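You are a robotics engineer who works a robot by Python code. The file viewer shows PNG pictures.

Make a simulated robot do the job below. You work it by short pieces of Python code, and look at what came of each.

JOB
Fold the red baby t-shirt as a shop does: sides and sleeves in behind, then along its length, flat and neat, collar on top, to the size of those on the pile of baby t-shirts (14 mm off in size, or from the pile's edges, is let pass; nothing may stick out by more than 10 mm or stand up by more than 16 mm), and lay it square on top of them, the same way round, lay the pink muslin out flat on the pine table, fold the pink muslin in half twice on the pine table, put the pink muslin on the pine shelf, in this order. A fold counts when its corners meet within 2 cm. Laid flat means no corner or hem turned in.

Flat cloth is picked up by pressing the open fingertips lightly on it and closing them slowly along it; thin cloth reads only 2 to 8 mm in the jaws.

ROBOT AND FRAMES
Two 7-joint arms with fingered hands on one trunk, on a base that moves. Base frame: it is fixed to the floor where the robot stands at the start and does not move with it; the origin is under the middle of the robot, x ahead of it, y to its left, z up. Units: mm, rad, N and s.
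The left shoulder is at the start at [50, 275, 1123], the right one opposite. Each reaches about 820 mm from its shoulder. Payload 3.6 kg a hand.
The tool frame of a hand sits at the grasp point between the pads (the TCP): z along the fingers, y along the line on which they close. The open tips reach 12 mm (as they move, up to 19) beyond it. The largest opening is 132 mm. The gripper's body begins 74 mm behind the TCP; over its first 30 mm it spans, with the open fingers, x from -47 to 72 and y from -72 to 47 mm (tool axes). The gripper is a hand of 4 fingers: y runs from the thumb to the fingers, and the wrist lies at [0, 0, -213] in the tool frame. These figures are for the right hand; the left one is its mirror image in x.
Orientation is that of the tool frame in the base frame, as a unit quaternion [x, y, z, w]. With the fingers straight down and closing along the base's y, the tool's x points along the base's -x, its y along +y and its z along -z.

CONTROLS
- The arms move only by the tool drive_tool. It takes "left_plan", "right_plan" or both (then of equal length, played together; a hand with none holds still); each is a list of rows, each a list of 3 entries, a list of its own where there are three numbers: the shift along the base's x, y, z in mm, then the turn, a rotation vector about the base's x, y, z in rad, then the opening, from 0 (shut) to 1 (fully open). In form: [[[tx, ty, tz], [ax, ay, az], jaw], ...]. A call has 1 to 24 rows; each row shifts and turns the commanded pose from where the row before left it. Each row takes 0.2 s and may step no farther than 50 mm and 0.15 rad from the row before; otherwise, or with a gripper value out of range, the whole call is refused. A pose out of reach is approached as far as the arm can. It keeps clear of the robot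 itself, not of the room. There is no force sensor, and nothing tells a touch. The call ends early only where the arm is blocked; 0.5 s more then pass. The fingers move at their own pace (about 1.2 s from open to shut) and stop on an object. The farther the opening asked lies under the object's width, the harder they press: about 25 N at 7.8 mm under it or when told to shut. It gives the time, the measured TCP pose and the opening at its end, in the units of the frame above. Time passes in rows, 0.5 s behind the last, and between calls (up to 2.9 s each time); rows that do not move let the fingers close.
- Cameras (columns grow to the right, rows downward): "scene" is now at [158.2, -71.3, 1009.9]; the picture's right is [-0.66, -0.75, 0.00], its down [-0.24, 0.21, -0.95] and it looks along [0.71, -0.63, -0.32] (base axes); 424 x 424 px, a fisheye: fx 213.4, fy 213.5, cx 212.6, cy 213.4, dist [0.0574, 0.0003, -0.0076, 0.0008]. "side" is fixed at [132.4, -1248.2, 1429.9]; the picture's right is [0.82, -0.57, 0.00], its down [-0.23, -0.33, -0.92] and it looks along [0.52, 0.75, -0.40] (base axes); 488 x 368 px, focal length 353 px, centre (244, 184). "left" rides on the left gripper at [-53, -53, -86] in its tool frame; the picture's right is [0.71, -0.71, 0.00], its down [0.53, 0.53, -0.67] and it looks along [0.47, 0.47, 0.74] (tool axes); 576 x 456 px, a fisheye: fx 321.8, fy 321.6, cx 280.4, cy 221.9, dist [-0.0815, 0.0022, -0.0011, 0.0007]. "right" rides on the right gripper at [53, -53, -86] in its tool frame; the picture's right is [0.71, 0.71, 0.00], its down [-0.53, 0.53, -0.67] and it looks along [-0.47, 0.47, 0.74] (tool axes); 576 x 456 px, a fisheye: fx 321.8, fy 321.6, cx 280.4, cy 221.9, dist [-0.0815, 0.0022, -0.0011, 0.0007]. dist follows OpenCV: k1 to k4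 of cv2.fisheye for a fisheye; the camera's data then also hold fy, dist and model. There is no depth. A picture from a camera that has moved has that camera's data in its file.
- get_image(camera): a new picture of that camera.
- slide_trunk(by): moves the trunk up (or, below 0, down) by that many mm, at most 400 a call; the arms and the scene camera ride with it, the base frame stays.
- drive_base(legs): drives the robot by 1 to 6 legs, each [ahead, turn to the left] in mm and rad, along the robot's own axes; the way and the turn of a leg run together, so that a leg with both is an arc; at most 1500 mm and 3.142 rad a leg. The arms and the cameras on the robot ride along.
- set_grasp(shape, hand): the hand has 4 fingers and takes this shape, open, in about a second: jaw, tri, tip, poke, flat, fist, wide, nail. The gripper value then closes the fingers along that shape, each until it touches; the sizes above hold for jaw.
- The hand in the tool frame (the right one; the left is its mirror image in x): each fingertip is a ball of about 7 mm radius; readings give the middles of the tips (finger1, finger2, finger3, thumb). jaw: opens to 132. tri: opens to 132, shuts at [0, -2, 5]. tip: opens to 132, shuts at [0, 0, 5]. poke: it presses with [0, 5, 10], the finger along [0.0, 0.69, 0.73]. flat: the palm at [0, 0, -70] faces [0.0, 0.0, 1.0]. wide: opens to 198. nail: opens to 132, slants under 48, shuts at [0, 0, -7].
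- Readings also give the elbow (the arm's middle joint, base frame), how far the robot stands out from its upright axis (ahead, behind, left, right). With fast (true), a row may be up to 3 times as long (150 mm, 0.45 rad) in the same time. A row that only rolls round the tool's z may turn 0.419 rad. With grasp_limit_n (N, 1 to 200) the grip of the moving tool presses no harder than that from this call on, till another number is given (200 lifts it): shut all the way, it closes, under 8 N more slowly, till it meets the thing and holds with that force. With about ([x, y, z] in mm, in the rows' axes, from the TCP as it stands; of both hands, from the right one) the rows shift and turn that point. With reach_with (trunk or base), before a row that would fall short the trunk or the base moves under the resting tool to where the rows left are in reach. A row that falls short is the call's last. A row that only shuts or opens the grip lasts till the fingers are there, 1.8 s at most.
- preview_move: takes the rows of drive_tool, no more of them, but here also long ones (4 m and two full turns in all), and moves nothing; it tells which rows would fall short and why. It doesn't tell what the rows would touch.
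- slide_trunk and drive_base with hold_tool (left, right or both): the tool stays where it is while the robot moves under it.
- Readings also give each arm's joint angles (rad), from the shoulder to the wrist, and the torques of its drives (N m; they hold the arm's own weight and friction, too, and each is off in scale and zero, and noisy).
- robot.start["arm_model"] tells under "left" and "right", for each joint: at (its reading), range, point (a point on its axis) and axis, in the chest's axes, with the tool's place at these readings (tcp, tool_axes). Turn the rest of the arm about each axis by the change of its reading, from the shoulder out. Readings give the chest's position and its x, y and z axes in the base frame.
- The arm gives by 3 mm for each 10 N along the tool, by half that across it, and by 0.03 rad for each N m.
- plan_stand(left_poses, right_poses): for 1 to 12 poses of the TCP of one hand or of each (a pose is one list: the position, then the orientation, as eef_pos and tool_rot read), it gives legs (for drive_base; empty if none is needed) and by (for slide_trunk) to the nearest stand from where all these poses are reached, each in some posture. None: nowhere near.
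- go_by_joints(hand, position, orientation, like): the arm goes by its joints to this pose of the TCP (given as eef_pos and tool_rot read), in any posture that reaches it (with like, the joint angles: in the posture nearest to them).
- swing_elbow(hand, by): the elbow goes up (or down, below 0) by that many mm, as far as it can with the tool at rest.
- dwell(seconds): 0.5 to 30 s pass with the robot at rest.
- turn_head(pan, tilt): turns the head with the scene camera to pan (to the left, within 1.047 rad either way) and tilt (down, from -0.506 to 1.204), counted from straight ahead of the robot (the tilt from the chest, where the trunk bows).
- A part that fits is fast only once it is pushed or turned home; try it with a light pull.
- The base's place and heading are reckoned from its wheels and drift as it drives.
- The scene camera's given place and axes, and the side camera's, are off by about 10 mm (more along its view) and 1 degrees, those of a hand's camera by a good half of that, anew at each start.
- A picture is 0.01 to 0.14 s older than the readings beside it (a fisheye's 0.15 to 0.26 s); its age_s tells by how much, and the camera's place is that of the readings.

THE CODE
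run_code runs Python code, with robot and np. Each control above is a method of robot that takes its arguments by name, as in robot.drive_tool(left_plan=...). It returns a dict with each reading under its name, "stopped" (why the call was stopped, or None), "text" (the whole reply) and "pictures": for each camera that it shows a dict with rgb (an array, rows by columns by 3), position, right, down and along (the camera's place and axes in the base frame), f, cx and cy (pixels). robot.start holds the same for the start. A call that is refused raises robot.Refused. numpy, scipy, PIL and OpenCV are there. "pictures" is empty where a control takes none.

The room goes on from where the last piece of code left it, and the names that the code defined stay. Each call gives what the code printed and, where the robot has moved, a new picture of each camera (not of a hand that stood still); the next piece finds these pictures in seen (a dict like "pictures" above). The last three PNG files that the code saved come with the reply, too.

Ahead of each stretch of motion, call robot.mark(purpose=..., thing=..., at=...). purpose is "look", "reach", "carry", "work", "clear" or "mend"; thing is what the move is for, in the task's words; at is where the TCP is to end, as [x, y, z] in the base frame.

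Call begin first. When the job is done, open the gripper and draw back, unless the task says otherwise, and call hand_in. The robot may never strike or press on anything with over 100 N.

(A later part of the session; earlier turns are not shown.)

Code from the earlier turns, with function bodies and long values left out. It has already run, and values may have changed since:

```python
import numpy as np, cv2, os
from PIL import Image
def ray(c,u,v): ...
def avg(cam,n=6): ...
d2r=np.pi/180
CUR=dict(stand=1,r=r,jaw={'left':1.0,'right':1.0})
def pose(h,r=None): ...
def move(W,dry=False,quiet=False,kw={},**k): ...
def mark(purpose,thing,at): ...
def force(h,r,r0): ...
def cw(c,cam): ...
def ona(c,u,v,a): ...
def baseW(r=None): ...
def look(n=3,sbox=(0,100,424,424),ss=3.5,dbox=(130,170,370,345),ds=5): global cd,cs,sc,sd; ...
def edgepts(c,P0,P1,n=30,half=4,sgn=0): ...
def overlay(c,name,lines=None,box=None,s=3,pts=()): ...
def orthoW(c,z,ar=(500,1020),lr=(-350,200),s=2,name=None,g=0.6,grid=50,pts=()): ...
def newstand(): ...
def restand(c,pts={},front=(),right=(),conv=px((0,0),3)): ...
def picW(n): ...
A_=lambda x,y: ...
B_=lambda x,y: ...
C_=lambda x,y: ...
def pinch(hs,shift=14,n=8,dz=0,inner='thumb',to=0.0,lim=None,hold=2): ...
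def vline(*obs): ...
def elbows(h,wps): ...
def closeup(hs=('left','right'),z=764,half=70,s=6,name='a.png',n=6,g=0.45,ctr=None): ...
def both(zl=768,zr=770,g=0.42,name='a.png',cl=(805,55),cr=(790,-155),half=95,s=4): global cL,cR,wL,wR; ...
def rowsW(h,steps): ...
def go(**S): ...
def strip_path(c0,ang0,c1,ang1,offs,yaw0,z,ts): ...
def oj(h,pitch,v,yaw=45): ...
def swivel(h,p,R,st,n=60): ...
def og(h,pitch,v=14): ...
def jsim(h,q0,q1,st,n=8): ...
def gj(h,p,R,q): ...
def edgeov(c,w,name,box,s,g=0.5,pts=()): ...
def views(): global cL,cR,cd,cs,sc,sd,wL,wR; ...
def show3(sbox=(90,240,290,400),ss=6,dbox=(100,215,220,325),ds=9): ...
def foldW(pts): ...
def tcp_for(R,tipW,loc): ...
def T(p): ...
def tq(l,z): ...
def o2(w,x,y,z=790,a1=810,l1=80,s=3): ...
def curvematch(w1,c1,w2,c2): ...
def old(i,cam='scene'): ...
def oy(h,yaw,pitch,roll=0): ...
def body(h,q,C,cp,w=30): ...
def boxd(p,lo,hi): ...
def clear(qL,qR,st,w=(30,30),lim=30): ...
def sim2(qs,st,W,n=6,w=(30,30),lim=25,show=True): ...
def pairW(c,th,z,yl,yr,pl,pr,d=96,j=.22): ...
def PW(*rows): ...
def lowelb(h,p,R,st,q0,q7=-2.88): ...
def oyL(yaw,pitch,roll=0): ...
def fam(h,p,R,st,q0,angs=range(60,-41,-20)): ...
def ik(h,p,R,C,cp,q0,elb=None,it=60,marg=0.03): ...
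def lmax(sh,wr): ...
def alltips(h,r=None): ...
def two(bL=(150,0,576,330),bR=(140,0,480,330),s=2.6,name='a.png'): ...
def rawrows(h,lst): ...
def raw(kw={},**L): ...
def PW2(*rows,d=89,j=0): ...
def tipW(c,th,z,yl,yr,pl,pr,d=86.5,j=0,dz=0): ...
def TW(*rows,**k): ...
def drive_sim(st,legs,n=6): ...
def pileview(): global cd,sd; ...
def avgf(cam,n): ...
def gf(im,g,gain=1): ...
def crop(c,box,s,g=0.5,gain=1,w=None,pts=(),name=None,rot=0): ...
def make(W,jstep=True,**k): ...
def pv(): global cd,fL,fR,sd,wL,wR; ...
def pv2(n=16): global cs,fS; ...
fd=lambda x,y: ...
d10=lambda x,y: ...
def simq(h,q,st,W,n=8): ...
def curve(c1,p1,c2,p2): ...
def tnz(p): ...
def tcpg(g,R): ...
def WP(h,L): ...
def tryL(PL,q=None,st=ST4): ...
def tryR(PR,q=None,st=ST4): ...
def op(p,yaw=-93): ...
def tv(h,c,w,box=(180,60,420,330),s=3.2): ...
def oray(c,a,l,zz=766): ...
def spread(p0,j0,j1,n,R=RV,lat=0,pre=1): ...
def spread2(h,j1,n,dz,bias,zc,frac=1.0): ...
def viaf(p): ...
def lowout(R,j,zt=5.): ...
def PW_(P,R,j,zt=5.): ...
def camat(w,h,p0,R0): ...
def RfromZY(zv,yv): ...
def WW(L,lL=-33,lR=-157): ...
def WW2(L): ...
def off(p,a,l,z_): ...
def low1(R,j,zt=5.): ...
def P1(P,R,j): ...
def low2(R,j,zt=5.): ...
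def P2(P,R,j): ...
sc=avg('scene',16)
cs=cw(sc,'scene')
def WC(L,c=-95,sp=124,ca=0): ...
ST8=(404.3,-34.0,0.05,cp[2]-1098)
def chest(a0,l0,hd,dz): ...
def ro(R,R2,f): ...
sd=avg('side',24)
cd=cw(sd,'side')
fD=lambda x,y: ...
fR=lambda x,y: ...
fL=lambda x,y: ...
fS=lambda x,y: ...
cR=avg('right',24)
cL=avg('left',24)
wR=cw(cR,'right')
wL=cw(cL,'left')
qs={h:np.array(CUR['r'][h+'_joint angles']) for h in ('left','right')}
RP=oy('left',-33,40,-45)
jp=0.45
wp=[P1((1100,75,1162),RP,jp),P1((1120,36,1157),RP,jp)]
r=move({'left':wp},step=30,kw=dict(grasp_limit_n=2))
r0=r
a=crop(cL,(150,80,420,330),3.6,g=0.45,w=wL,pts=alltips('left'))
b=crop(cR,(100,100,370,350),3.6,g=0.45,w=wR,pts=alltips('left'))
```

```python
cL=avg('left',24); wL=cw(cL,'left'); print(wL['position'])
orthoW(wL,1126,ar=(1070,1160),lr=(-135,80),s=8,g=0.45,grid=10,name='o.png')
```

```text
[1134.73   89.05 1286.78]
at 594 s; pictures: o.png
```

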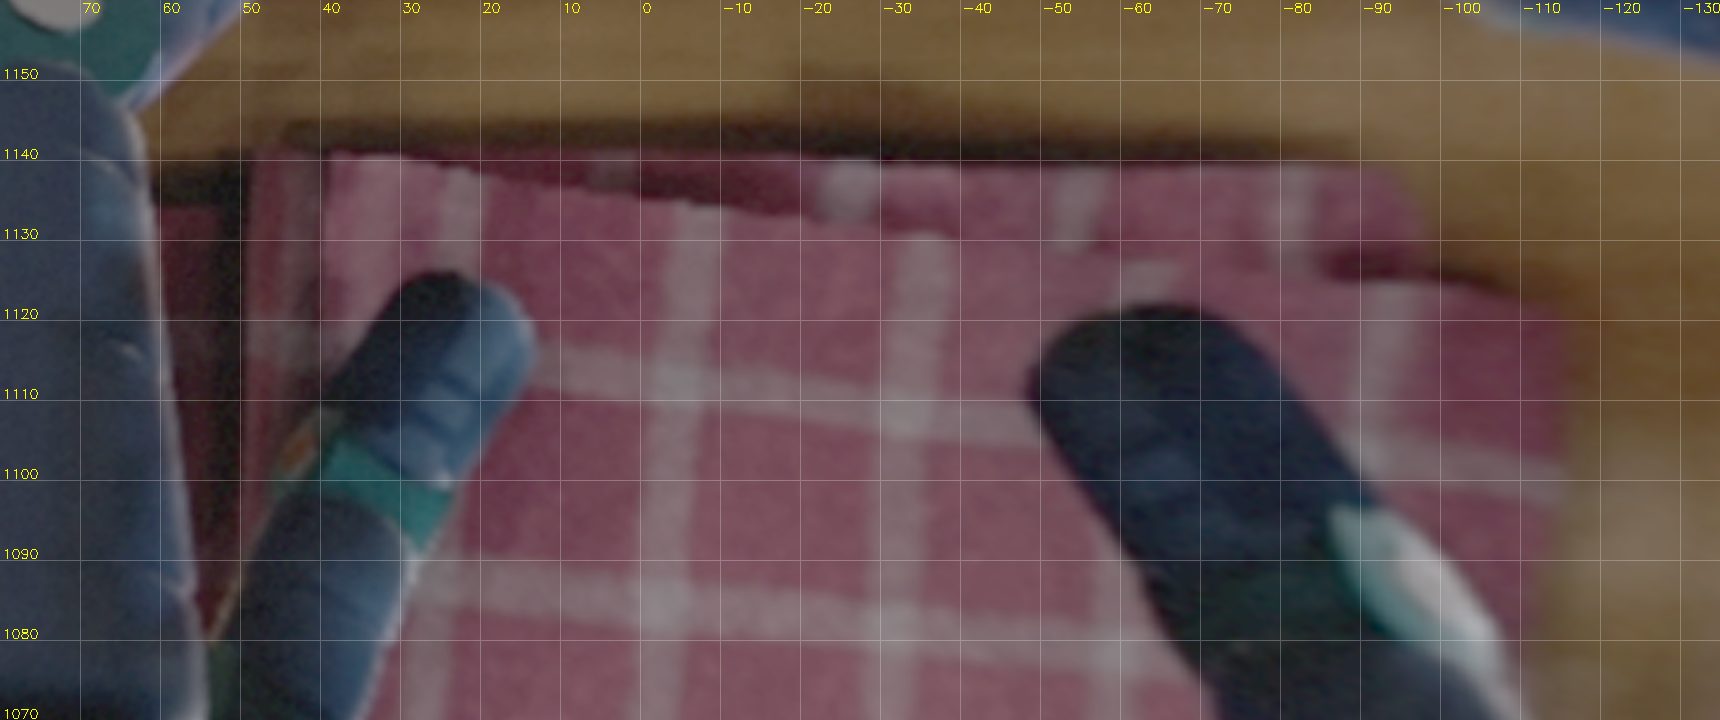

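```python
seq=[(1121,36.5,1152),(1121,38.5,1146.5),(1121,42,1145),(1121,46,1144.5),(1120.5,50,1143.5),(1120,53.5,1141.5),(1119.5,56.5,1138.5),(1119,58.5,1135.5)]
L=[P1(p,RP,jp) for p in seq]
mark('work','pink muslin, raised left corner',L[-1][0])
r=raw(left=L,kw=dict(grasp_limit_n=2))
print(force('left',r,r0).round(1), alltips('left')[1])
views()
crop(sc,(115,100,195,155),18,g=0.6,w=cs,pts=alltips('left'),name='a.png')
orthoW(wL,1126,ar=(1030,1160),lr=(-135,90),s=7,g=0.45,grid=10,name='o.png')
orthoW(wR,1126,ar=(1030,1160),lr=(-135,90),s=7,g=0.45,grid=10,name='o2.png')
```

```text
t 597.0 stopped None
left tcp [1135.6   47.  1167. ] z [ 0.64 -0.42 -0.64] y [-0.54  0.35 -0.77] w 58.5 elb [ 711.  168. 1278.] q [ 1.19 -0.13  0.46  0.68  0.15 -1.    2.55]
    tips [[0.0, 35.3, 4.1], [0.4, -35.7, 5.6]] tq [14.97  1.99 -1.23  4.28  0.12  0.36  0.06]
[-0.7  0.5  0.4] [1119.24   57.74 1137.33]
at 597 s; pictures: scene, left, side, a.png, o.png, o2.png
```

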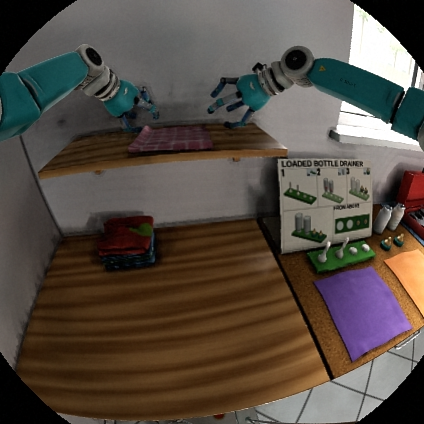

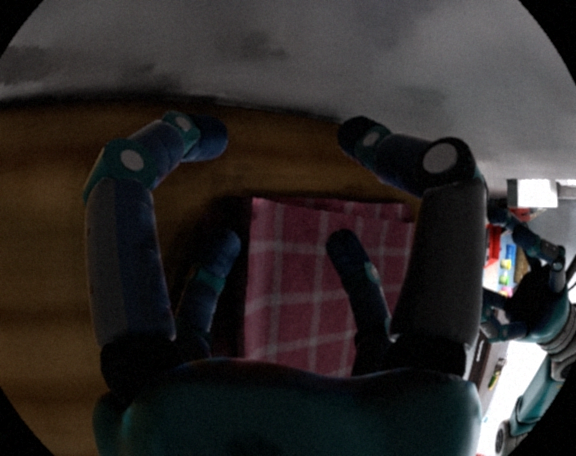

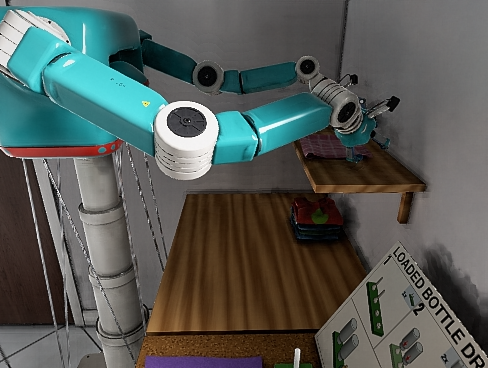

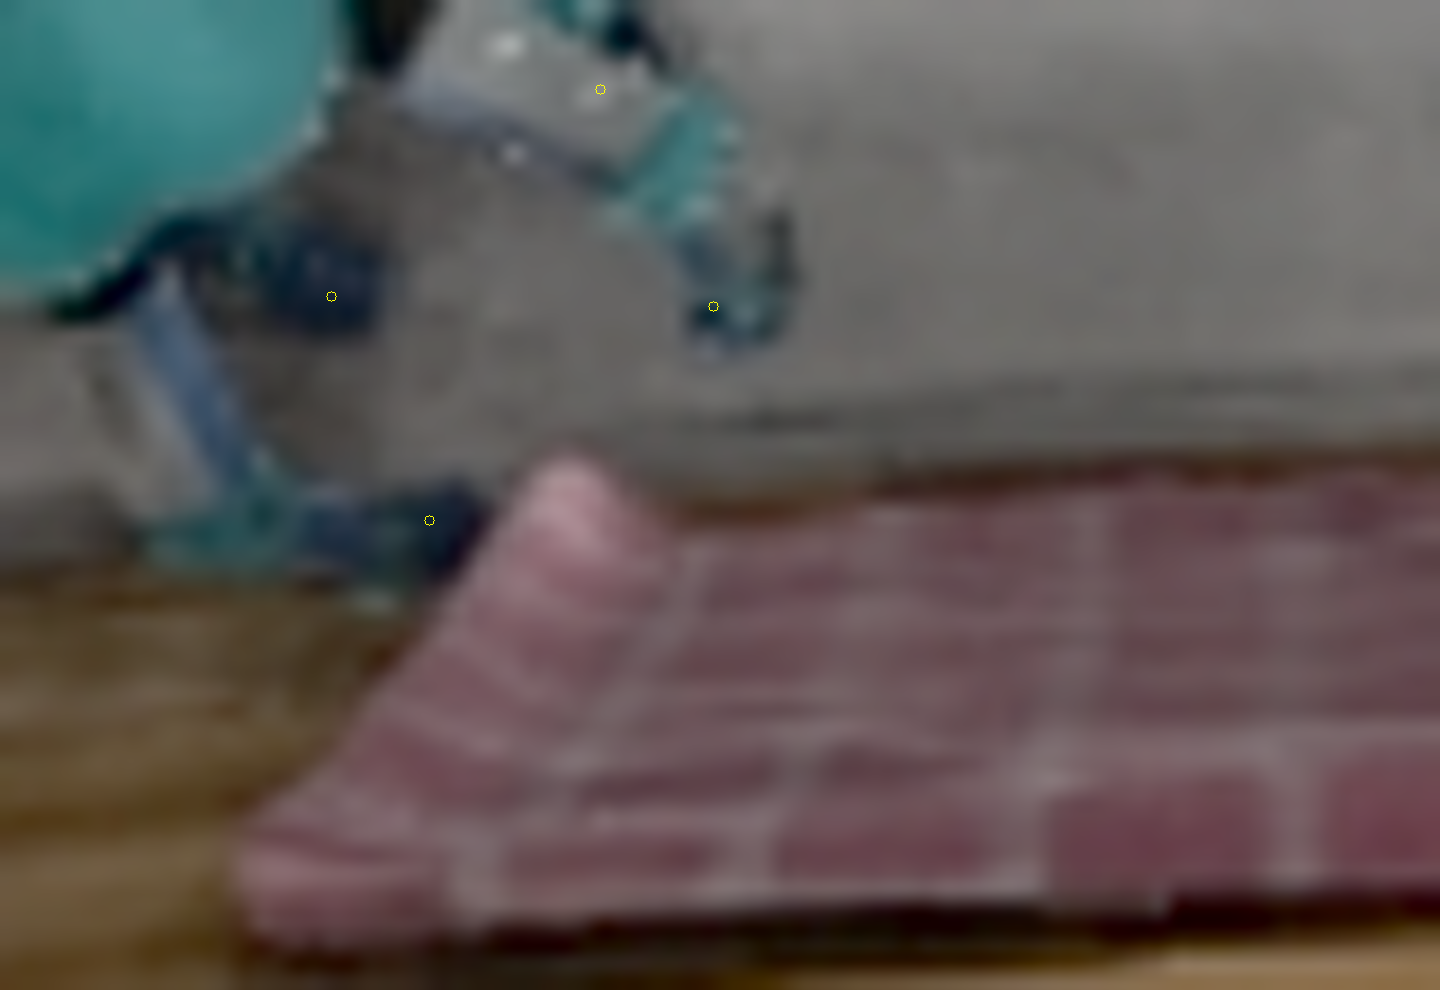

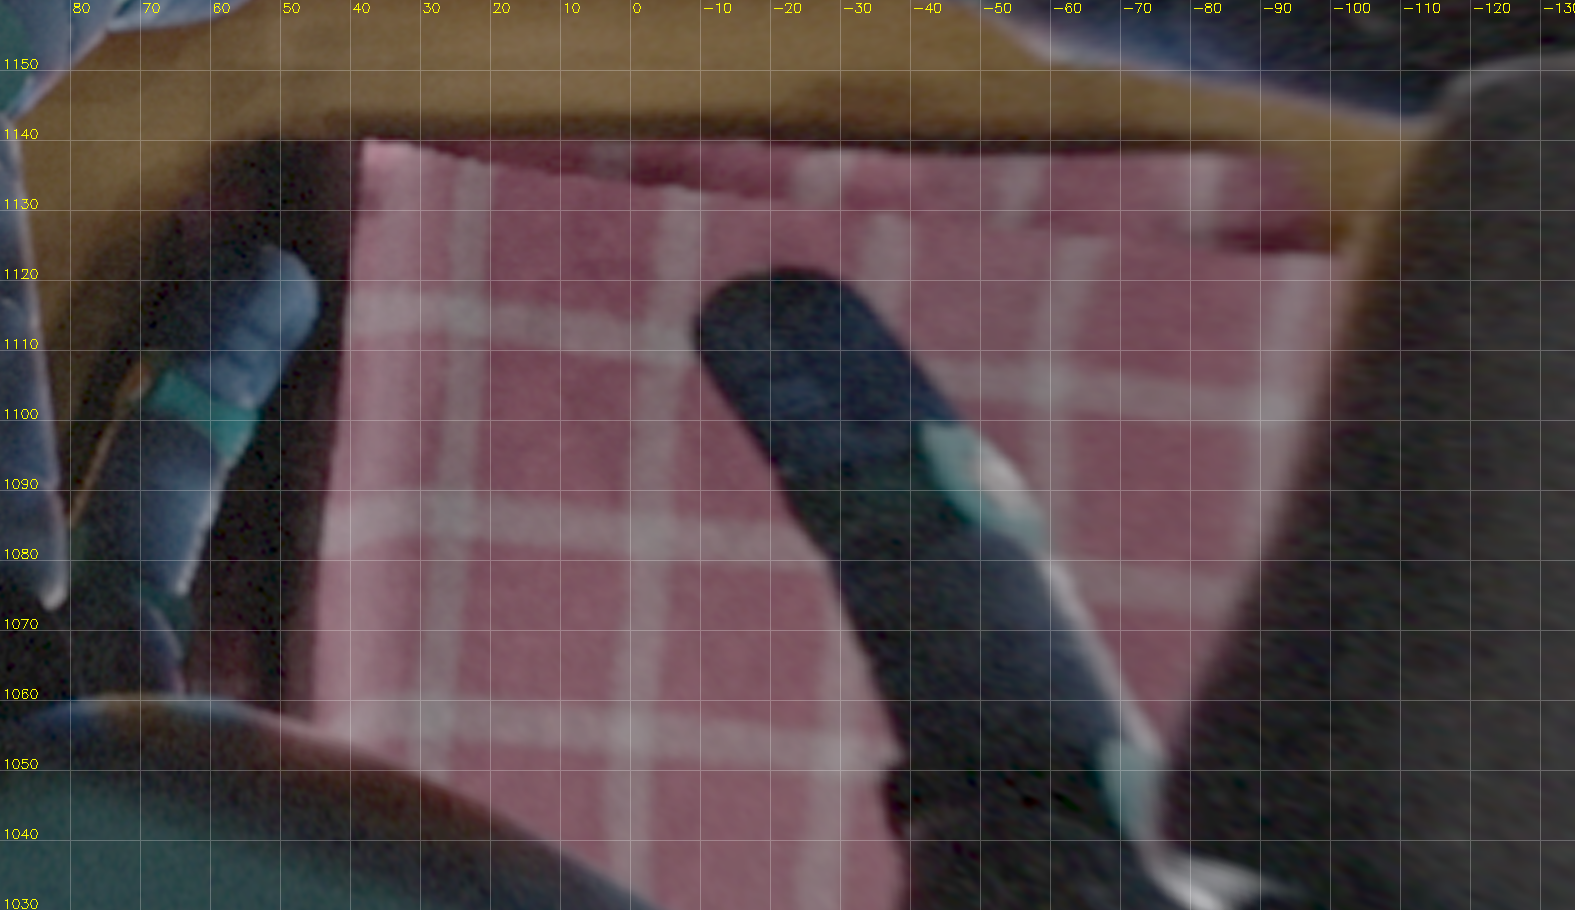

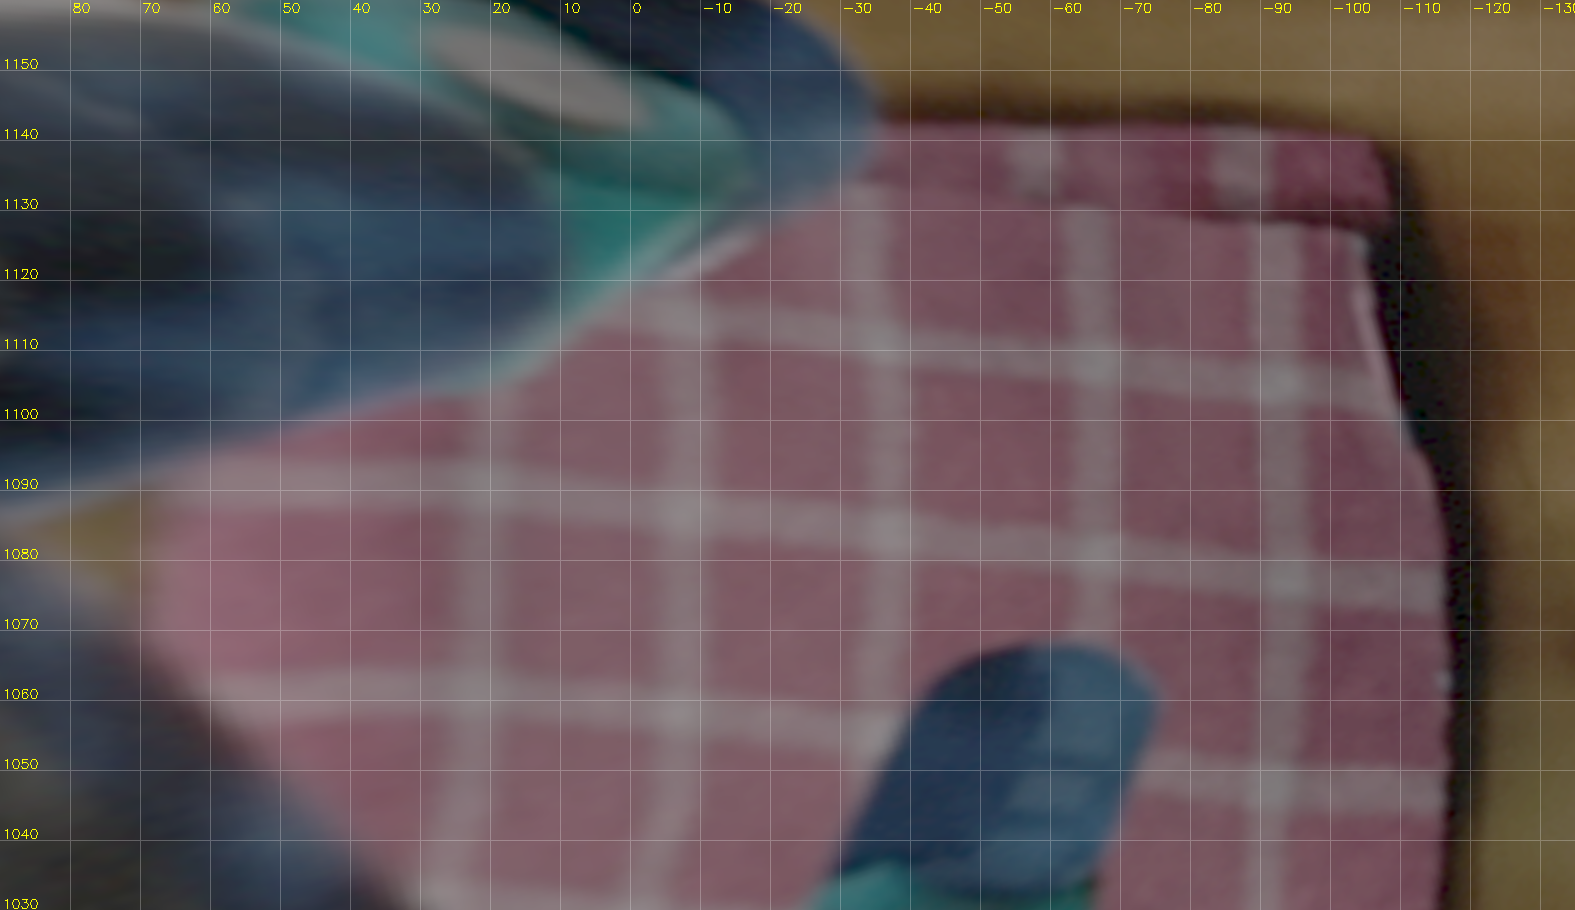

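```python
qs={h:np.array(CUR['r'][h+'_joint angles']) for h in ('left','right')}
def fing(P,R,j):
    "approximate joints of all four fingers for TCP P"
    r_=7+66*j; t1=(43-55*(j-0.45))*d2r; t2=(22-40*(j-0.45))*d2r; o=[]
    for d in ([1,0],[0,1],[-1,0],[0,-1]):
        d=np.array(d+[0.]); zz=np.array([0,0,1.])
        a=d*r_+5*zz; b=a+17*(d*np.sin(t1)-zz*np.cos(t1)); c=b+32*(d*np.sin(t2)-zz*np.cos(t2)); e=d*33-82*zz
        o.append([P+R@v for v in (a,b,c,e)])
    return np.array(o)
def fpts(F): return np.concatenate([np.linspace(f[i],f[i+1],6) for f in F for i in range(3)])
for (yw,pt,ro_,j,tip) in ((40,43,-65,0.38,(1140,-82,1132)),(42,43,-70,0.38,(1140,-82,1132)),(38,45,-70,0.4,(1140,-84,1132))):
    R=oy('right',yw,pt,ro_); pr=P1(tip,R,j); FR=fing(*pr)
    i=np.argmin(FR[:,0,2]); print('R',yw,pt,ro_,'pin finger',FR[i].round().tolist(),'other low',np.sort(FR[:,:,2].min(1)).round(),'max a',fpts(FR)[:,0].max().round())
    for (ly,lp,lr_,lj,lt) in ((-33,43,-45,0.35,(1118,3,1133)),(-33,43,-60,0.35,(1118,3,1133))):
        Rl=oy('left',ly,lp,lr_); pl=P1(lt,Rl,lj); FL=fing(*pl); i=np.argmin(FL[:,0,2])
        dd=np.linalg.norm(fpts(FL)[:,None]-fpts(FR)[None],axis=2).min()
        print('   L',ly,lp,lr_,FL[i].round().tolist(),'max a',fpts(FL)[:,0].max().round(),'finger gap',(dd-18).round())
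        sim2(qs,ST8,{'left':[(off(pl[0],0,30,20),Rl,lj),pl],'right':[(off(pr[0],0,-10,15),R,j),pr]},n=4,lim=22)
```

```text
R 40 43 -65 pin finger [[1140.0, -82.0, 1132.0], [1130.0, -96.0, 1131.0], [1110.0, -119.0, 1142.0], [1091.0, -124.0, 1191.0]] other low [1131. 1146. 1162. 1176.] max a 1177.0
   L -33 43 -45 [[1118.0, 3.0, 1133.0], [1104.0, 12.0, 1131.0], [1078.0, 29.0, 1141.0], [1063.0, 39.0, 1190.0]] max a 1153.0 finger gap -9.0
l [1132.   24. 1178.] err 0 elb [ 717.  159. 1294.] wr [1000.  110. 1325.] [ 1.25 -0.16  0.44  0.65  0.09 -1.03  2.65]
r [1146.  -73. 1172.] err 0 elb [ 766. -302. 1321.] wr [1025. -174. 1319.] [ 1.27  0.32 -0.81  0.68 -1.93  0.81 -0.56]
      {'Lfing-shelf': 18, 'Rfing-shelf': 17, 'Rfing-wallB': 7, 'Rcam-wallB': 10}
l [1132.   -6. 1158.] err 0 elb [ 720.  151. 1311.] wr [1000.   80. 1305.] [ 1.31 -0.17  0.44  0.46  0.07 -0.89  2.68]
r [1146.  -63. 1157.] err 0 elb [ 764. -288. 1317.] wr [1025. -164. 1304.] [ 1.27  0.27 -0.81  0.61 -1.93  0.77 -0.59]
      {'Rfing-wallB': 7, 'Rfing-shelf': 2, 'Rcam-wallB': 10, 'Lfing-shelf': 3, 'Lfing-Rfing': -3}
   L -33 43 -60 [[1118.0, 3.0, 1133.0], [1102.0, 9.0, 1132.0], [1075.0, 23.0, 1141.0], [1063.0, 38.0, 1190.0]] max a 1162.0 finger gap 2.0
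l [1136.   31. 1178.] err 0 elb [ 719.  160. 1299.] wr [1004.  116. 1324.] [ 1.26 -0.15  0.51  0.62  0.06 -1.02  2.87]
r [1146.  -73. 1172.] err 0 elb [ 766. -302. 1321.] wr [1025. -174. 1319.] [ 1.27  0.32 -0.81  0.68 -1.93  0.81 -0.56]
      {'Lfing-shelf': 18, 'Rfing-shelf': 17, 'Lfing-wallB': 21, 'Rfing-wallB': 7, 'Rcam-wallB': 10}
l [1136.    1. 1158.] err 0 elb [ 723.  155. 1317.] wr [1004.   86. 1304.] [ 1.33 -0.15  0.51  0.41  0.04 -0.87  2.91]
r [1146.  -63. 1157.] err 0 elb [ 764. -288. 1317.] wr [1025. -164. 1304.] [ 1.27  0.27 -0.81  0.61 -1.93  0.77 -0.59]
      {'Rfing-wallB': 7, 'Rfing-shelf': 2, 'Rcam-wallB': 10, 'Lfing-shelf': 3, 'Lfing-wallB': 21, 'Lfing-Rfing': 5}
R 42 43 -70 pin finger [[1140.0, -82.0, 1132.0], [1131.0, -97.0, 1132.0], [1113.0, -121.0, 1143.0], [1093.0, -125.0, 1191.0]] other low [1132. 1143. 1163. 1175.] max a 1176.0
   L -33 43 -45 [[1118.0, 3.0, 1133.0], [1104.0, 12.0, 1131.0], [1078.0, 29.0, 1141.0], [1063.0, 39.0, 1190.0]] max a 1153.0 finger gap -4.0
l [1132.   24. 1178.] err 0 elb [ 717.  159. 1294.] wr [1000.  110. 1325.] [ 1.25 -0.16  0.44  0.65  0.09 -1.03  2.65]
r [1143.  -71. 1172.] err 0 elb [ 766. -303. 1320.] wr [1026. -176. 1318.] [ 1.27  0.32 -0.81  0.68 -1.89  0.81 -0.7 ]
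      {'Lfing-shelf': 18, 'Rfing-shelf': 17, 'Rfing-wallB': 9, 'Rcam-wallB': 15}
l [1132.   -6. 1158.] err 0 elb [ 720.  151. 1311.] wr [1000.   80. 1305.] [ 1.31 -0.17  0.44  0.46  0.07 -0.89  2.68]
r [1143.  -61. 1157.] err 0 elb [ 764. -289. 1317.] wr [1026. -166. 1303.] [ 1.27  0.28 -0.81  0.61 -1.89  0.78 -0.74]
      {'Rfing-wallB': 9, 'Rfing-shelf': 2, 'Lfing-shelf': 3, 'Rcam-wallB': 15, 'Lfing-Rfing': 0}
   L -33 43 -60 [[1118.0, 3.0, 1133.0], [1102.0, 9.0, 1132.0], [1075.0, 23.0, 1141.0], [1063.0, 38.0, 1190.0]] max a 1162.0 finger gap 6.0
l [1136.   31. 1178.] err 0 elb [ 719.  160. 1299.] wr [1004.  116. 1324.] [ 1.26 -0.15  0.51  0.62  0.06 -1.02  2.87]
r [1143.  -71. 1172.] err 0 elb [ 766. -303. 1320.] wr [1026. -176. 1318.] [ 1.27  0.32 -0.81  0.68 -1.89  0.81 -0.7 ]
      {'Lfing-shelf': 18, 'Rfing-shelf': 17, 'Lfing-wallB': 21, 'Rfing-wallB': 9, 'Rcam-wallB': 15}
l [1136.    1. 1158.] err 0 elb [ 723.  155. 1317.] wr [1004.   86. 1304.] [ 1.33 -0.15  0.51  0.41  0.04 -0.87  2.91]
r [1143.  -61. 1157.] err 0 elb [ 764. -289. 1317.] wr [1026. -166. 1303.] [ 1.27  0.28 -0.81  0.61 -1.89  0.78 -0.74]
      {'Rfing-wallB': 9, 'Rfing-shelf': 2, 'Lfing-shelf': 3, 'Rcam-wallB': 15, 'Lfing-wallB': 21, 'Lfing-Rfing': 9}
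R 38 45 -70 pin finger [[1140.0, -84.0, 1132.0], [1130.0, -98.0, 1133.0], [1111.0, -120.0, 1145.0], [1092.0, -122.0, 1194.0]] other low [1132. 1143. 1163. 1175.] max a 1178.0
   L -33 43 -45 [[1118.0, 3.0, 1133.0], [1104.0, 12.0, 1131.0], [1078.0, 29.0, 1141.0], [1063.0, 39.0, 1190.0]] max a 1153.0 finger gap -6.0
l [1132.   24. 1178.] err 0 elb [ 717.  159. 1294.] wr [1000.  110. 1325.] [ 1.25 -0.16  0.44  0.65  0.09 -1.03  2.65]
r [1145.  -72. 1172.] err 0 elb [ 767. -295. 1326.] wr [1025. -165. 1324.] [ 1.29  0.31 -0.84  0.66 -1.96  0.83 -0.58]
      {'Lfing-shelf': 18, 'Rfing-shelf': 17, 'Rfing-wallB': 6, 'Rcam-wallB': 12}
l [1132.   -6. 1158.] err 0 elb [ 720.  151. 1311.] wr [1000.   80. 1305.] [ 1.31 -0.17  0.44  0.46  0.07 -0.89  2.68]
r [1145.  -62. 1157.] err 0 elb [ 765. -281. 1323.] wr [1025. -155. 1309.] [ 1.3   0.26 -0.84  0.59 -1.95  0.79 -0.61]
      {'Rfing-wallB': 6, 'Rfing-shelf': 2, 'Rcam-wallB': 12, 'Lfing-shelf': 3, 'Lfing-Rfing': -2}
   L -33 43 -60 [[1118.0, 3.0, 1133.0], [1102.0, 9.0, 1132.0], [1075.0, 23.0, 1141.0], [1063.0, 38.0, 1190.0]] max a 1162.0 finger gap 4.0
l [1136.   31. 1178.] err 0 elb [ 719.  160. 1299.] wr [1004.  116. 1324.] [ 1.26 -0.15  0.51  0.62  0.06 -1.02  2.87]
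r [1145.  -72. 1172.] err 0 elb [ 767. -295. 1326.] wr [1025. -165. 1324.] [ 1.29  0.31 -0.84  0.66 -1.96  0.83 -0.58]
      {'Lfing-shelf': 18, 'Rfing-shelf': 17, 'Lfing-wallB': 21, 'Rfing-wallB': 6, 'Rcam-wallB': 12}
l [1136.    1. 1158.] err 0 elb [ 723.  155. 1317.] wr [1004.   86. 1304.] [ 1.33 -0.15  0.51  0.41  0.04 -0.87  2.91]
r [1145.  -62. 1157.] err 0 elb [ 765. -281. 1323.] wr [1025. -155. 1309.] [ 1.3   0.26 -0.84  0.59 -1.95  0.79 -0.61]
      {'Rfing-wallB': 6, 'Rfing-shelf': 2, 'Rcam-wallB': 12, 'Lfing-shelf': 3, 'Lfing-wallB': 21, 'Lfing-Rfing': 7}
at 597 s; pictures: none, as the robot has not moved
```

```python
print([k for k in robot.start.keys()])
t=robot.start['text']; i=t.find('poke'); print(len(t),i); print(t[:3000])
print(CUR['r']['text'][:2500])
```

```text
['stopped', 'text', 't', 'left_eef_pos', 'left_tool_rot', 'left_gripper_width', 'left_shape', 'left_fingertips', 'left_joint angles', 'left_joint torques', 'left_elbow', 'right_eef_pos', 'right_tool_rot', 'right_gripper_width', 'right_shape', 'right_fingertips', 'right_joint angles', 'right_joint torques', 'right_elbow', 'trunk travel left (down, up)', 'robot x, y, heading', 'stands out', 'chest position', 'chest axes', 'head pan, tilt', 'pictures', 'arm_model']
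1063 -1
t: 0.0
left_eef_pos: [414.3, -59.6, 1081.7]
left_tool_rot: [0.003, 1.0, 0.003, 0.001]
left_gripper_width: 132.0
left_shape: jaw
left_fingertips: [[-72.5, 0.5, 5.2], [0.7, 73.5, 5.1], [73.2, -0.3, 5.2], [0.2, -72.3, 4.7]]
left_joint angles: [1.93, 0.281, -1.072, 1.232, -1.354, 1.834, -0.162]
left_joint torques: [12.36, 5.11, 4.58, -1.77, -0.06, -0.07, 0.04]
left_elbow: [341.9, 207.9, 1217.3]
right_eef_pos: [335.6, -481.9, 1047.6]
right_tool_rot: [0.003, 1.0, -0.001, 0.003]
right_gripper_width: 132.0
right_shape: jaw
right_fingertips: [[72.9, 0.4, 4.9], [-0.4, 72.1, 4.8], [-71.8, -0.6, 5.0], [-0.1, -73.0, 4.5]]
right_joint angles: [0.37, 1.998, -0.103, 1.92, -1.101, 1.623, 1.962]
right_joint torques: [5.17, 10.01, 6.07, -2.7, 0.02, 0.12, -0.02]
right_elbow: [57.9, -565.0, 1233.2]
trunk travel left (down, up): [-375.0, 301.0]
robot x, y, heading: [3.0, 1.4, 0.004]
stands out: [500.0, 250.0, 350.0, 640.0]
chest position: [11.3, -0.2, 1097.9]
chest axes: [[0.9987, 0.0, -0.05], [0.0, 1.0, 0.0001], [0.05, -0.0001, 0.9987]]
head pan, tilt: [-0.723, 0.319]
t: 597.0
left_eef_pos: [964.1, -604.5, 1167.0]
left_tool_rot: [-0.175, 0.889, -0.414, 0.083]
left_gripper_width: 58.5
left_shape: jaw
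left_fingertips: [[-36.2, -0.1, 4.9], [0.0, 35.3, 4.1], [36.3, -0.7, 5.3], [0.4, -35.7, 5.6]]
left_joint angles: [1.192, -0.133, 0.463, 0.682, 0.147, -0.998, 2.552]
left_joint torques: [14.97, 1.99, -1.23, 4.28, 0.12, 0.36, 0.06]
left_elbow: [683.1, -264.1, 1278.0]
right_eef_pos: [822.5, -749.2, 1180.1]
right_tool_rot: [0.662, -0.573, 0.282, -0.391]
right_gripper_width: 66.9
right_shape: jaw
right_fingertips: [[40.8, 0.0, 5.4], [0.4, 40.0, 5.9], [-39.7, 0.1, 5.6], [0.6, -40.1, 5.1]]
right_joint angles: [0.963, 0.595, -0.637, 1.168, -1.82, 0.777, -0.307]
right_joint torques: [14.71, 4.91, 6.04, 2.56, 0.22, -0.41, -0.06]
right_elbow: [361.0, -752.8, 1262.9]
left joints allow a turn about the tool's z of: [5.934, -0.349]
trunk travel left (down, up): [-657.0, 19.0]
robot x, y, heading: [316.0, -256.0, -0.553]
stands out: [770.0, 260.0, 360.0, 480.0]
chest position: [315.8, -259.5, 1379.0]
chest axes: [[0.851, -0.5251, -0.0011], [0.5251, 0.851, 0.0], [0.0009, -0.0006, 1.0]]
head pan, tilt: [-0.199, 0.649]
at 597 s; pictures: none, as the robot has not moved
```

```python
RQ=oy('right',35,52,-90); RD_=oy('left',-33,42,-52); jd=0.4
W={'left':[P1((1119,59,1158),RP,jp),P1((1117,25,1160),RD_,jd),P1((1117,6,1148),RD_,jd)],
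   'right':[((1099,-148,1192),oy('right',44,38,-55),0.5),((1096,-138,1202),oy('right',38,47,-78),0.5),((1096,-128,1202),RQ,0.5)]}
qs={h:np.array(CUR['r'][h+'_joint angles']) for h in ('left','right')}
q2=sim2(qs,ST8,W,n=4,lim=22)
pk=np.array([0,5,10.])
for pt,yw in ((52,35),(55,32)):
    R=oy('right',yw,pt,-90)
    sim2(q2,ST8,{'right':[(np.array([1138,-85,1140.])-R@pk,R,0.1),(np.array([1138,-85,1124.])-R@pk,R,0.1)]},n=4,w=(53,10),lim=22)
```

```text
l [1136.   48. 1189.] err 0 elb [ 714.  168. 1279.] wr [ 998.  138. 1327.] [ 1.19 -0.14  0.46  0.76  0.13 -1.07  2.58]
r [1099. -148. 1192.] err 0 elb [ 734. -418. 1285.] wr [ 977. -266. 1324.] [ 1.03  0.63 -0.72  1.23 -1.93  0.85 -0.33]
      {'Lfing-shelf': 18, 'Lfing-wallB': 20}
l [1135.   18. 1188.] err 0 elb [ 718.  156. 1299.] wr [1001.  105. 1332.] [ 1.27 -0.17  0.47  0.64  0.07 -1.02  2.76]
r [1096. -138. 1202.] err 0 elb [ 751. -401. 1319.] wr [ 980. -228. 1359.] [ 1.17  0.62 -0.84  1.21 -1.99  1.   -0.48]
      {'Lfing-wallB': 22}
l [1135.   -1. 1176.] err 0 elb [ 719.  151. 1308.] wr [1001.   86. 1320.] [ 1.3  -0.17  0.47  0.53  0.06 -0.94  2.79]
r [1096. -128. 1202.] err 0 elb [ 761. -381. 1336.] wr [ 987. -204. 1371.] [ 1.24  0.58 -0.9   1.14 -1.99  1.07 -0.62]
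      {'Lfing-wallB': 22, 'Lfing-shelf': 18}
r [1133.  -84. 1150.] err 0 elb [ 767. -293. 1330.] wr [1025. -160. 1319.] [ 1.31  0.31 -0.92  0.65 -1.96  0.91 -0.84]
      {'Lfing-shelf': 18, 'Lfing-wallB': 22, 'Lfing-Rfing': 9, 'Rfing-shelf': 11, 'Rfing-wallB': 21}
r [1133.  -84. 1134.] err 0 elb [ 766. -288. 1323.] wr [1025. -160. 1303.] [ 1.3   0.29 -0.92  0.61 -1.95  0.88 -0.86]
      {'Rfing-shelf': -5, 'Lfing-Rfing': 4, 'Lfing-shelf': 18, 'Rfing-wallB': 21, 'Lfing-wallB': 22}
r [1134.  -84. 1150.] err 0 elb [ 768. -273. 1340.] wr [1029. -149. 1326.] [ 1.36  0.26 -0.93  0.54 -1.96  0.95 -0.81]
      {'Lfing-shelf': 18, 'Lfing-wallB': 22, 'Lfing-Rfing': 8, 'Rfing-shelf': 11, 'Rfing-wallB': 19, 'Rcam-wallB': 20}
r [1134.  -84. 1134.] err 0 elb [ 766. -267. 1334.] wr [1029. -149. 1310.] [ 1.35  0.23 -0.93  0.5  -1.96  0.92 -0.84]
      {'Rfing-shelf': -5, 'Lfing-Rfing': 2, 'Lfing-shelf': 18, 'Rfing-wallB': 19, 'Rcam-wallB': 20, 'Lfing-wallB': 22}
at 597 s; pictures: none, as the robot has not moved
```

```python
mark('reach','pink muslin, top layer',W['left'][-1][0])
r=move(W,step=25,kw=dict(grasp_limit_n=2))
r=robot.set_grasp(shape='poke',hand='right'); CUR['r']=r
print(r['stopped'],r['right_shape'],r['right_gripper_width'],r['right_fingertips']); print(np.round(alltips('right')))
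views()
crop(sc,(120,70,260,160),11,g=0.6,w=cs,pts=alltips('left')+alltips('right'),name='a.png')
crop(sd,(295,85,400,180),10,g=0.6,w=cd,pts=alltips('right'),name='b.png')
```

```text
t 599.8 stopped None
left tcp [1135.    -0.6 1176.1] z [ 0.62 -0.4  -0.67] y [-0.62  0.26 -0.74] w 52.2 elb [ 719.  150. 1317.] q [ 1.33 -0.15  0.48  0.47  0.07 -0.91  2.79]
    tips [[0.2, 32.9, 5.2], [0.4, -32.8, 6.0]] tq [15.38  2.97 -0.64  4.3   0.11  0.44  0.02]
right tcp [1097.  -128.9 1201.2] z [ 0.5   0.35 -0.79] y [-0.05 -0.9  -0.43] w 66.9 elb [ 759. -377. 1338.] q [ 1.26  0.56 -0.91  1.1  -1.98  1.06 -0.63]
    tips [[0.4, 40.0, 5.9], [0.6, -40.1, 5.1]] tq [16.38  3.93  6.02  1.07 -0.05 -0.4  -0.08]
None poke 0.0 [[17.6, 0.5, -23.7], [-0.6, 18.2, -25.2], [-18.0, -0.5, -25.1], [0.3, 4.4, 3.3]]
[[1100. -141. 1227.]
 [1083. -153. 1213.]
 [1069. -132. 1213.]
 [1099. -131. 1197.]]
at 601 s; pictures: scene, right, left, side, a.png, b.png
```

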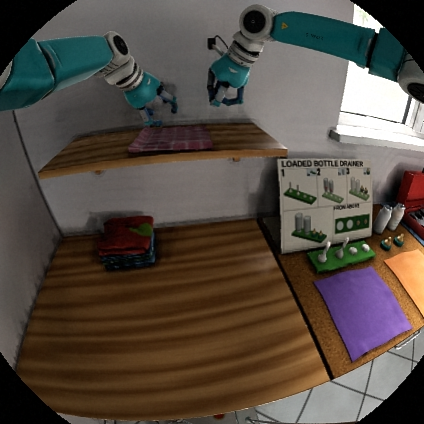

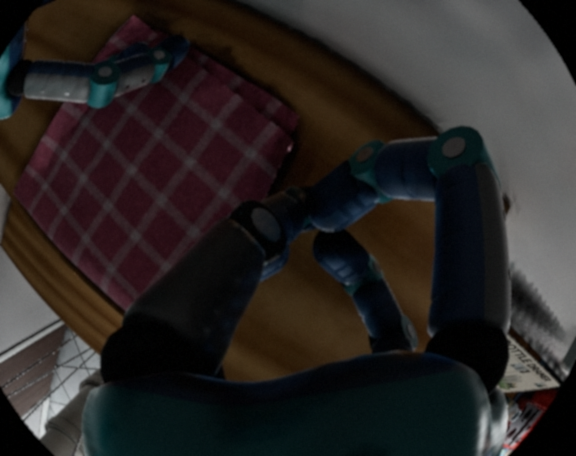

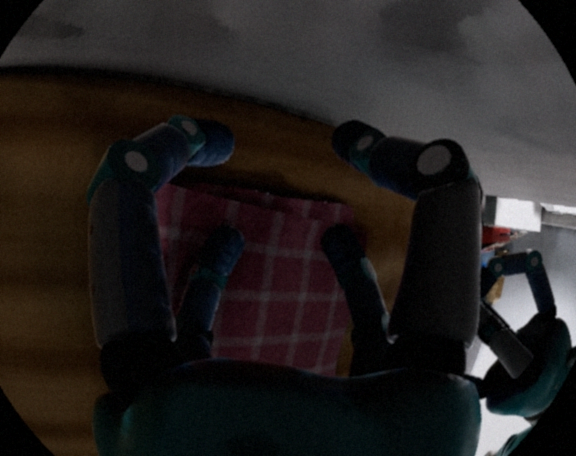

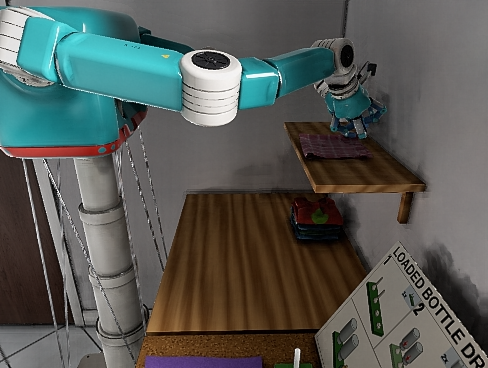

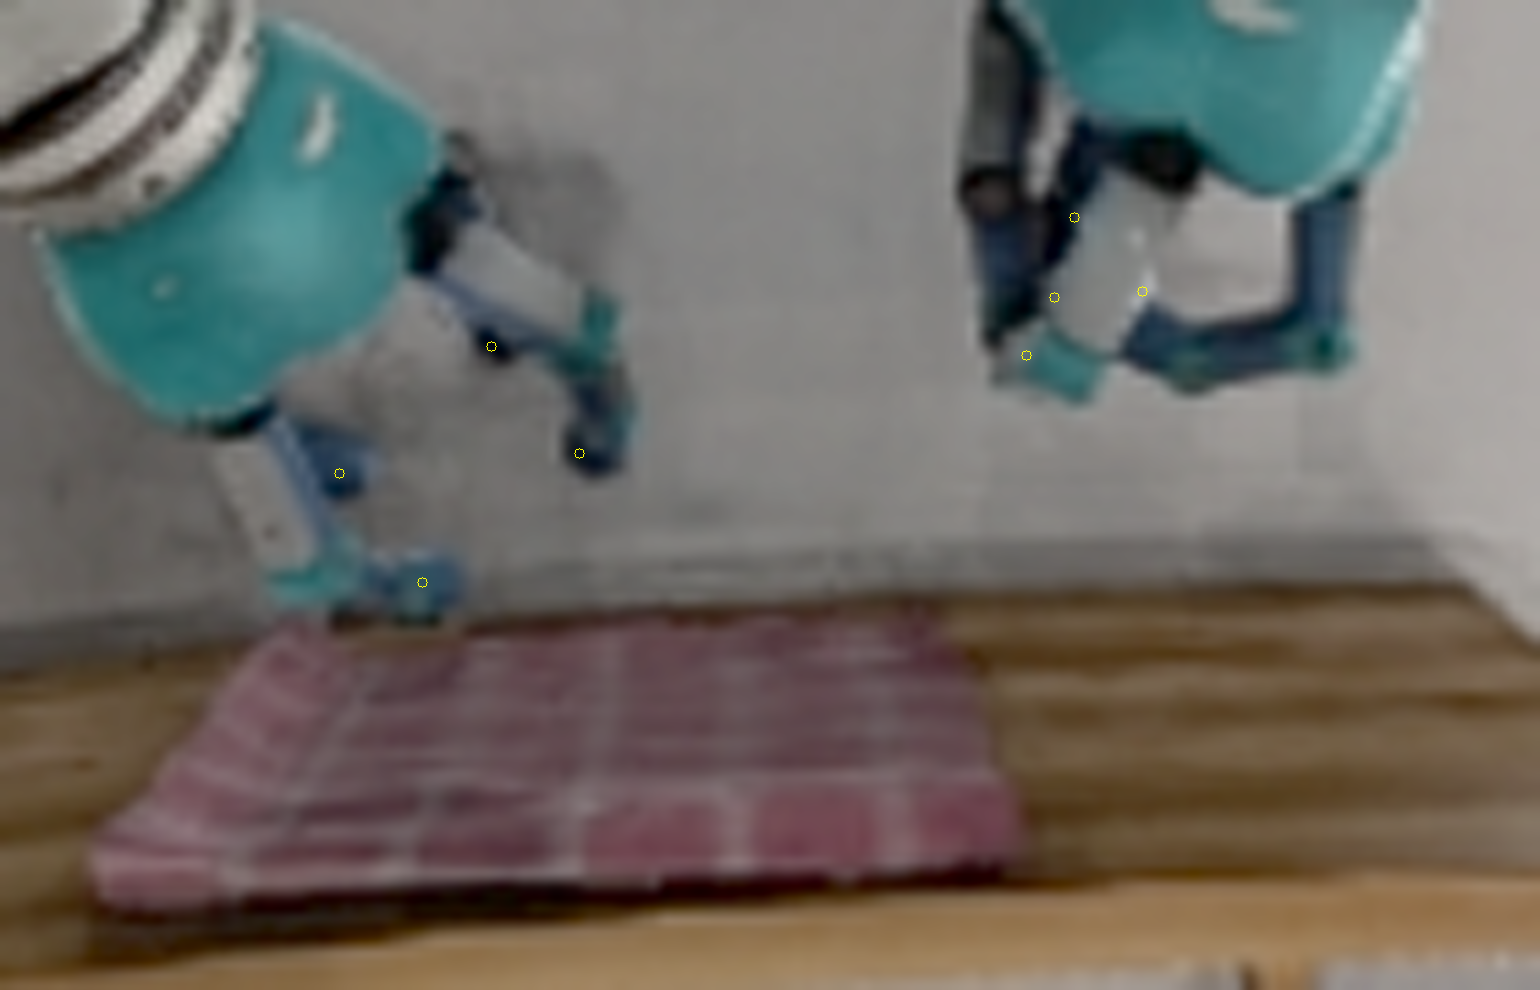

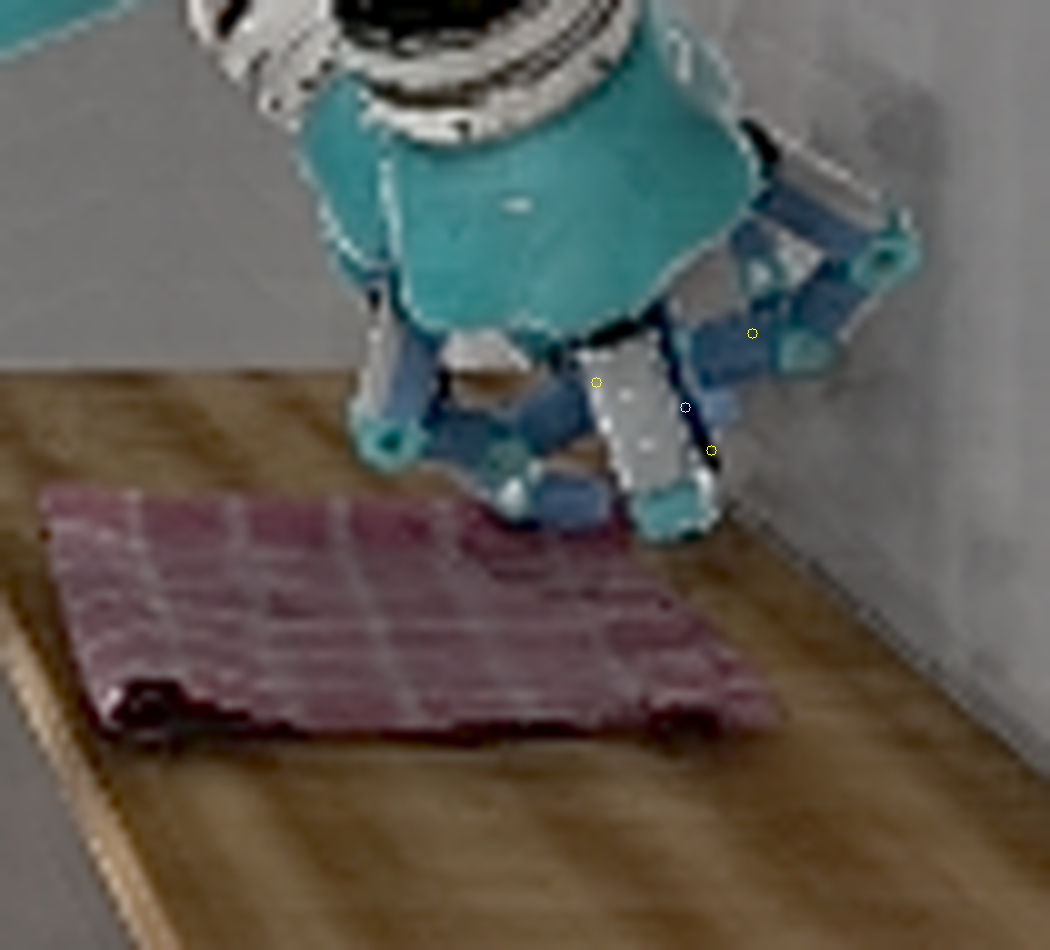

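```python
crop(cR,(220,100,540,370),4.5,g=0.5,w=wR,pts=alltips('right'),name='a.png')
p,R=pose('right')
def ontool(u,v,y):
    d=R.T@ray(wR,u,v); o=R.T@(wR['position']-p); return o+d*(y-o[1])/d[1]
for nm,uv in (('knuckle',(454,149)),('distal',(364,156))): print(nm,ontool(*uv,-9).round(1))
a=orthoW(wR,1123,ar=(950,1200),lr=(-150,100),s=4,g=0.5,grid=20,name='o.png')
```

```text
knuckle [ 49.8  -9.  -38.8]
distal [ 30.6  -9.  -20.5]
at 601 s; pictures: a.png, o.png
```

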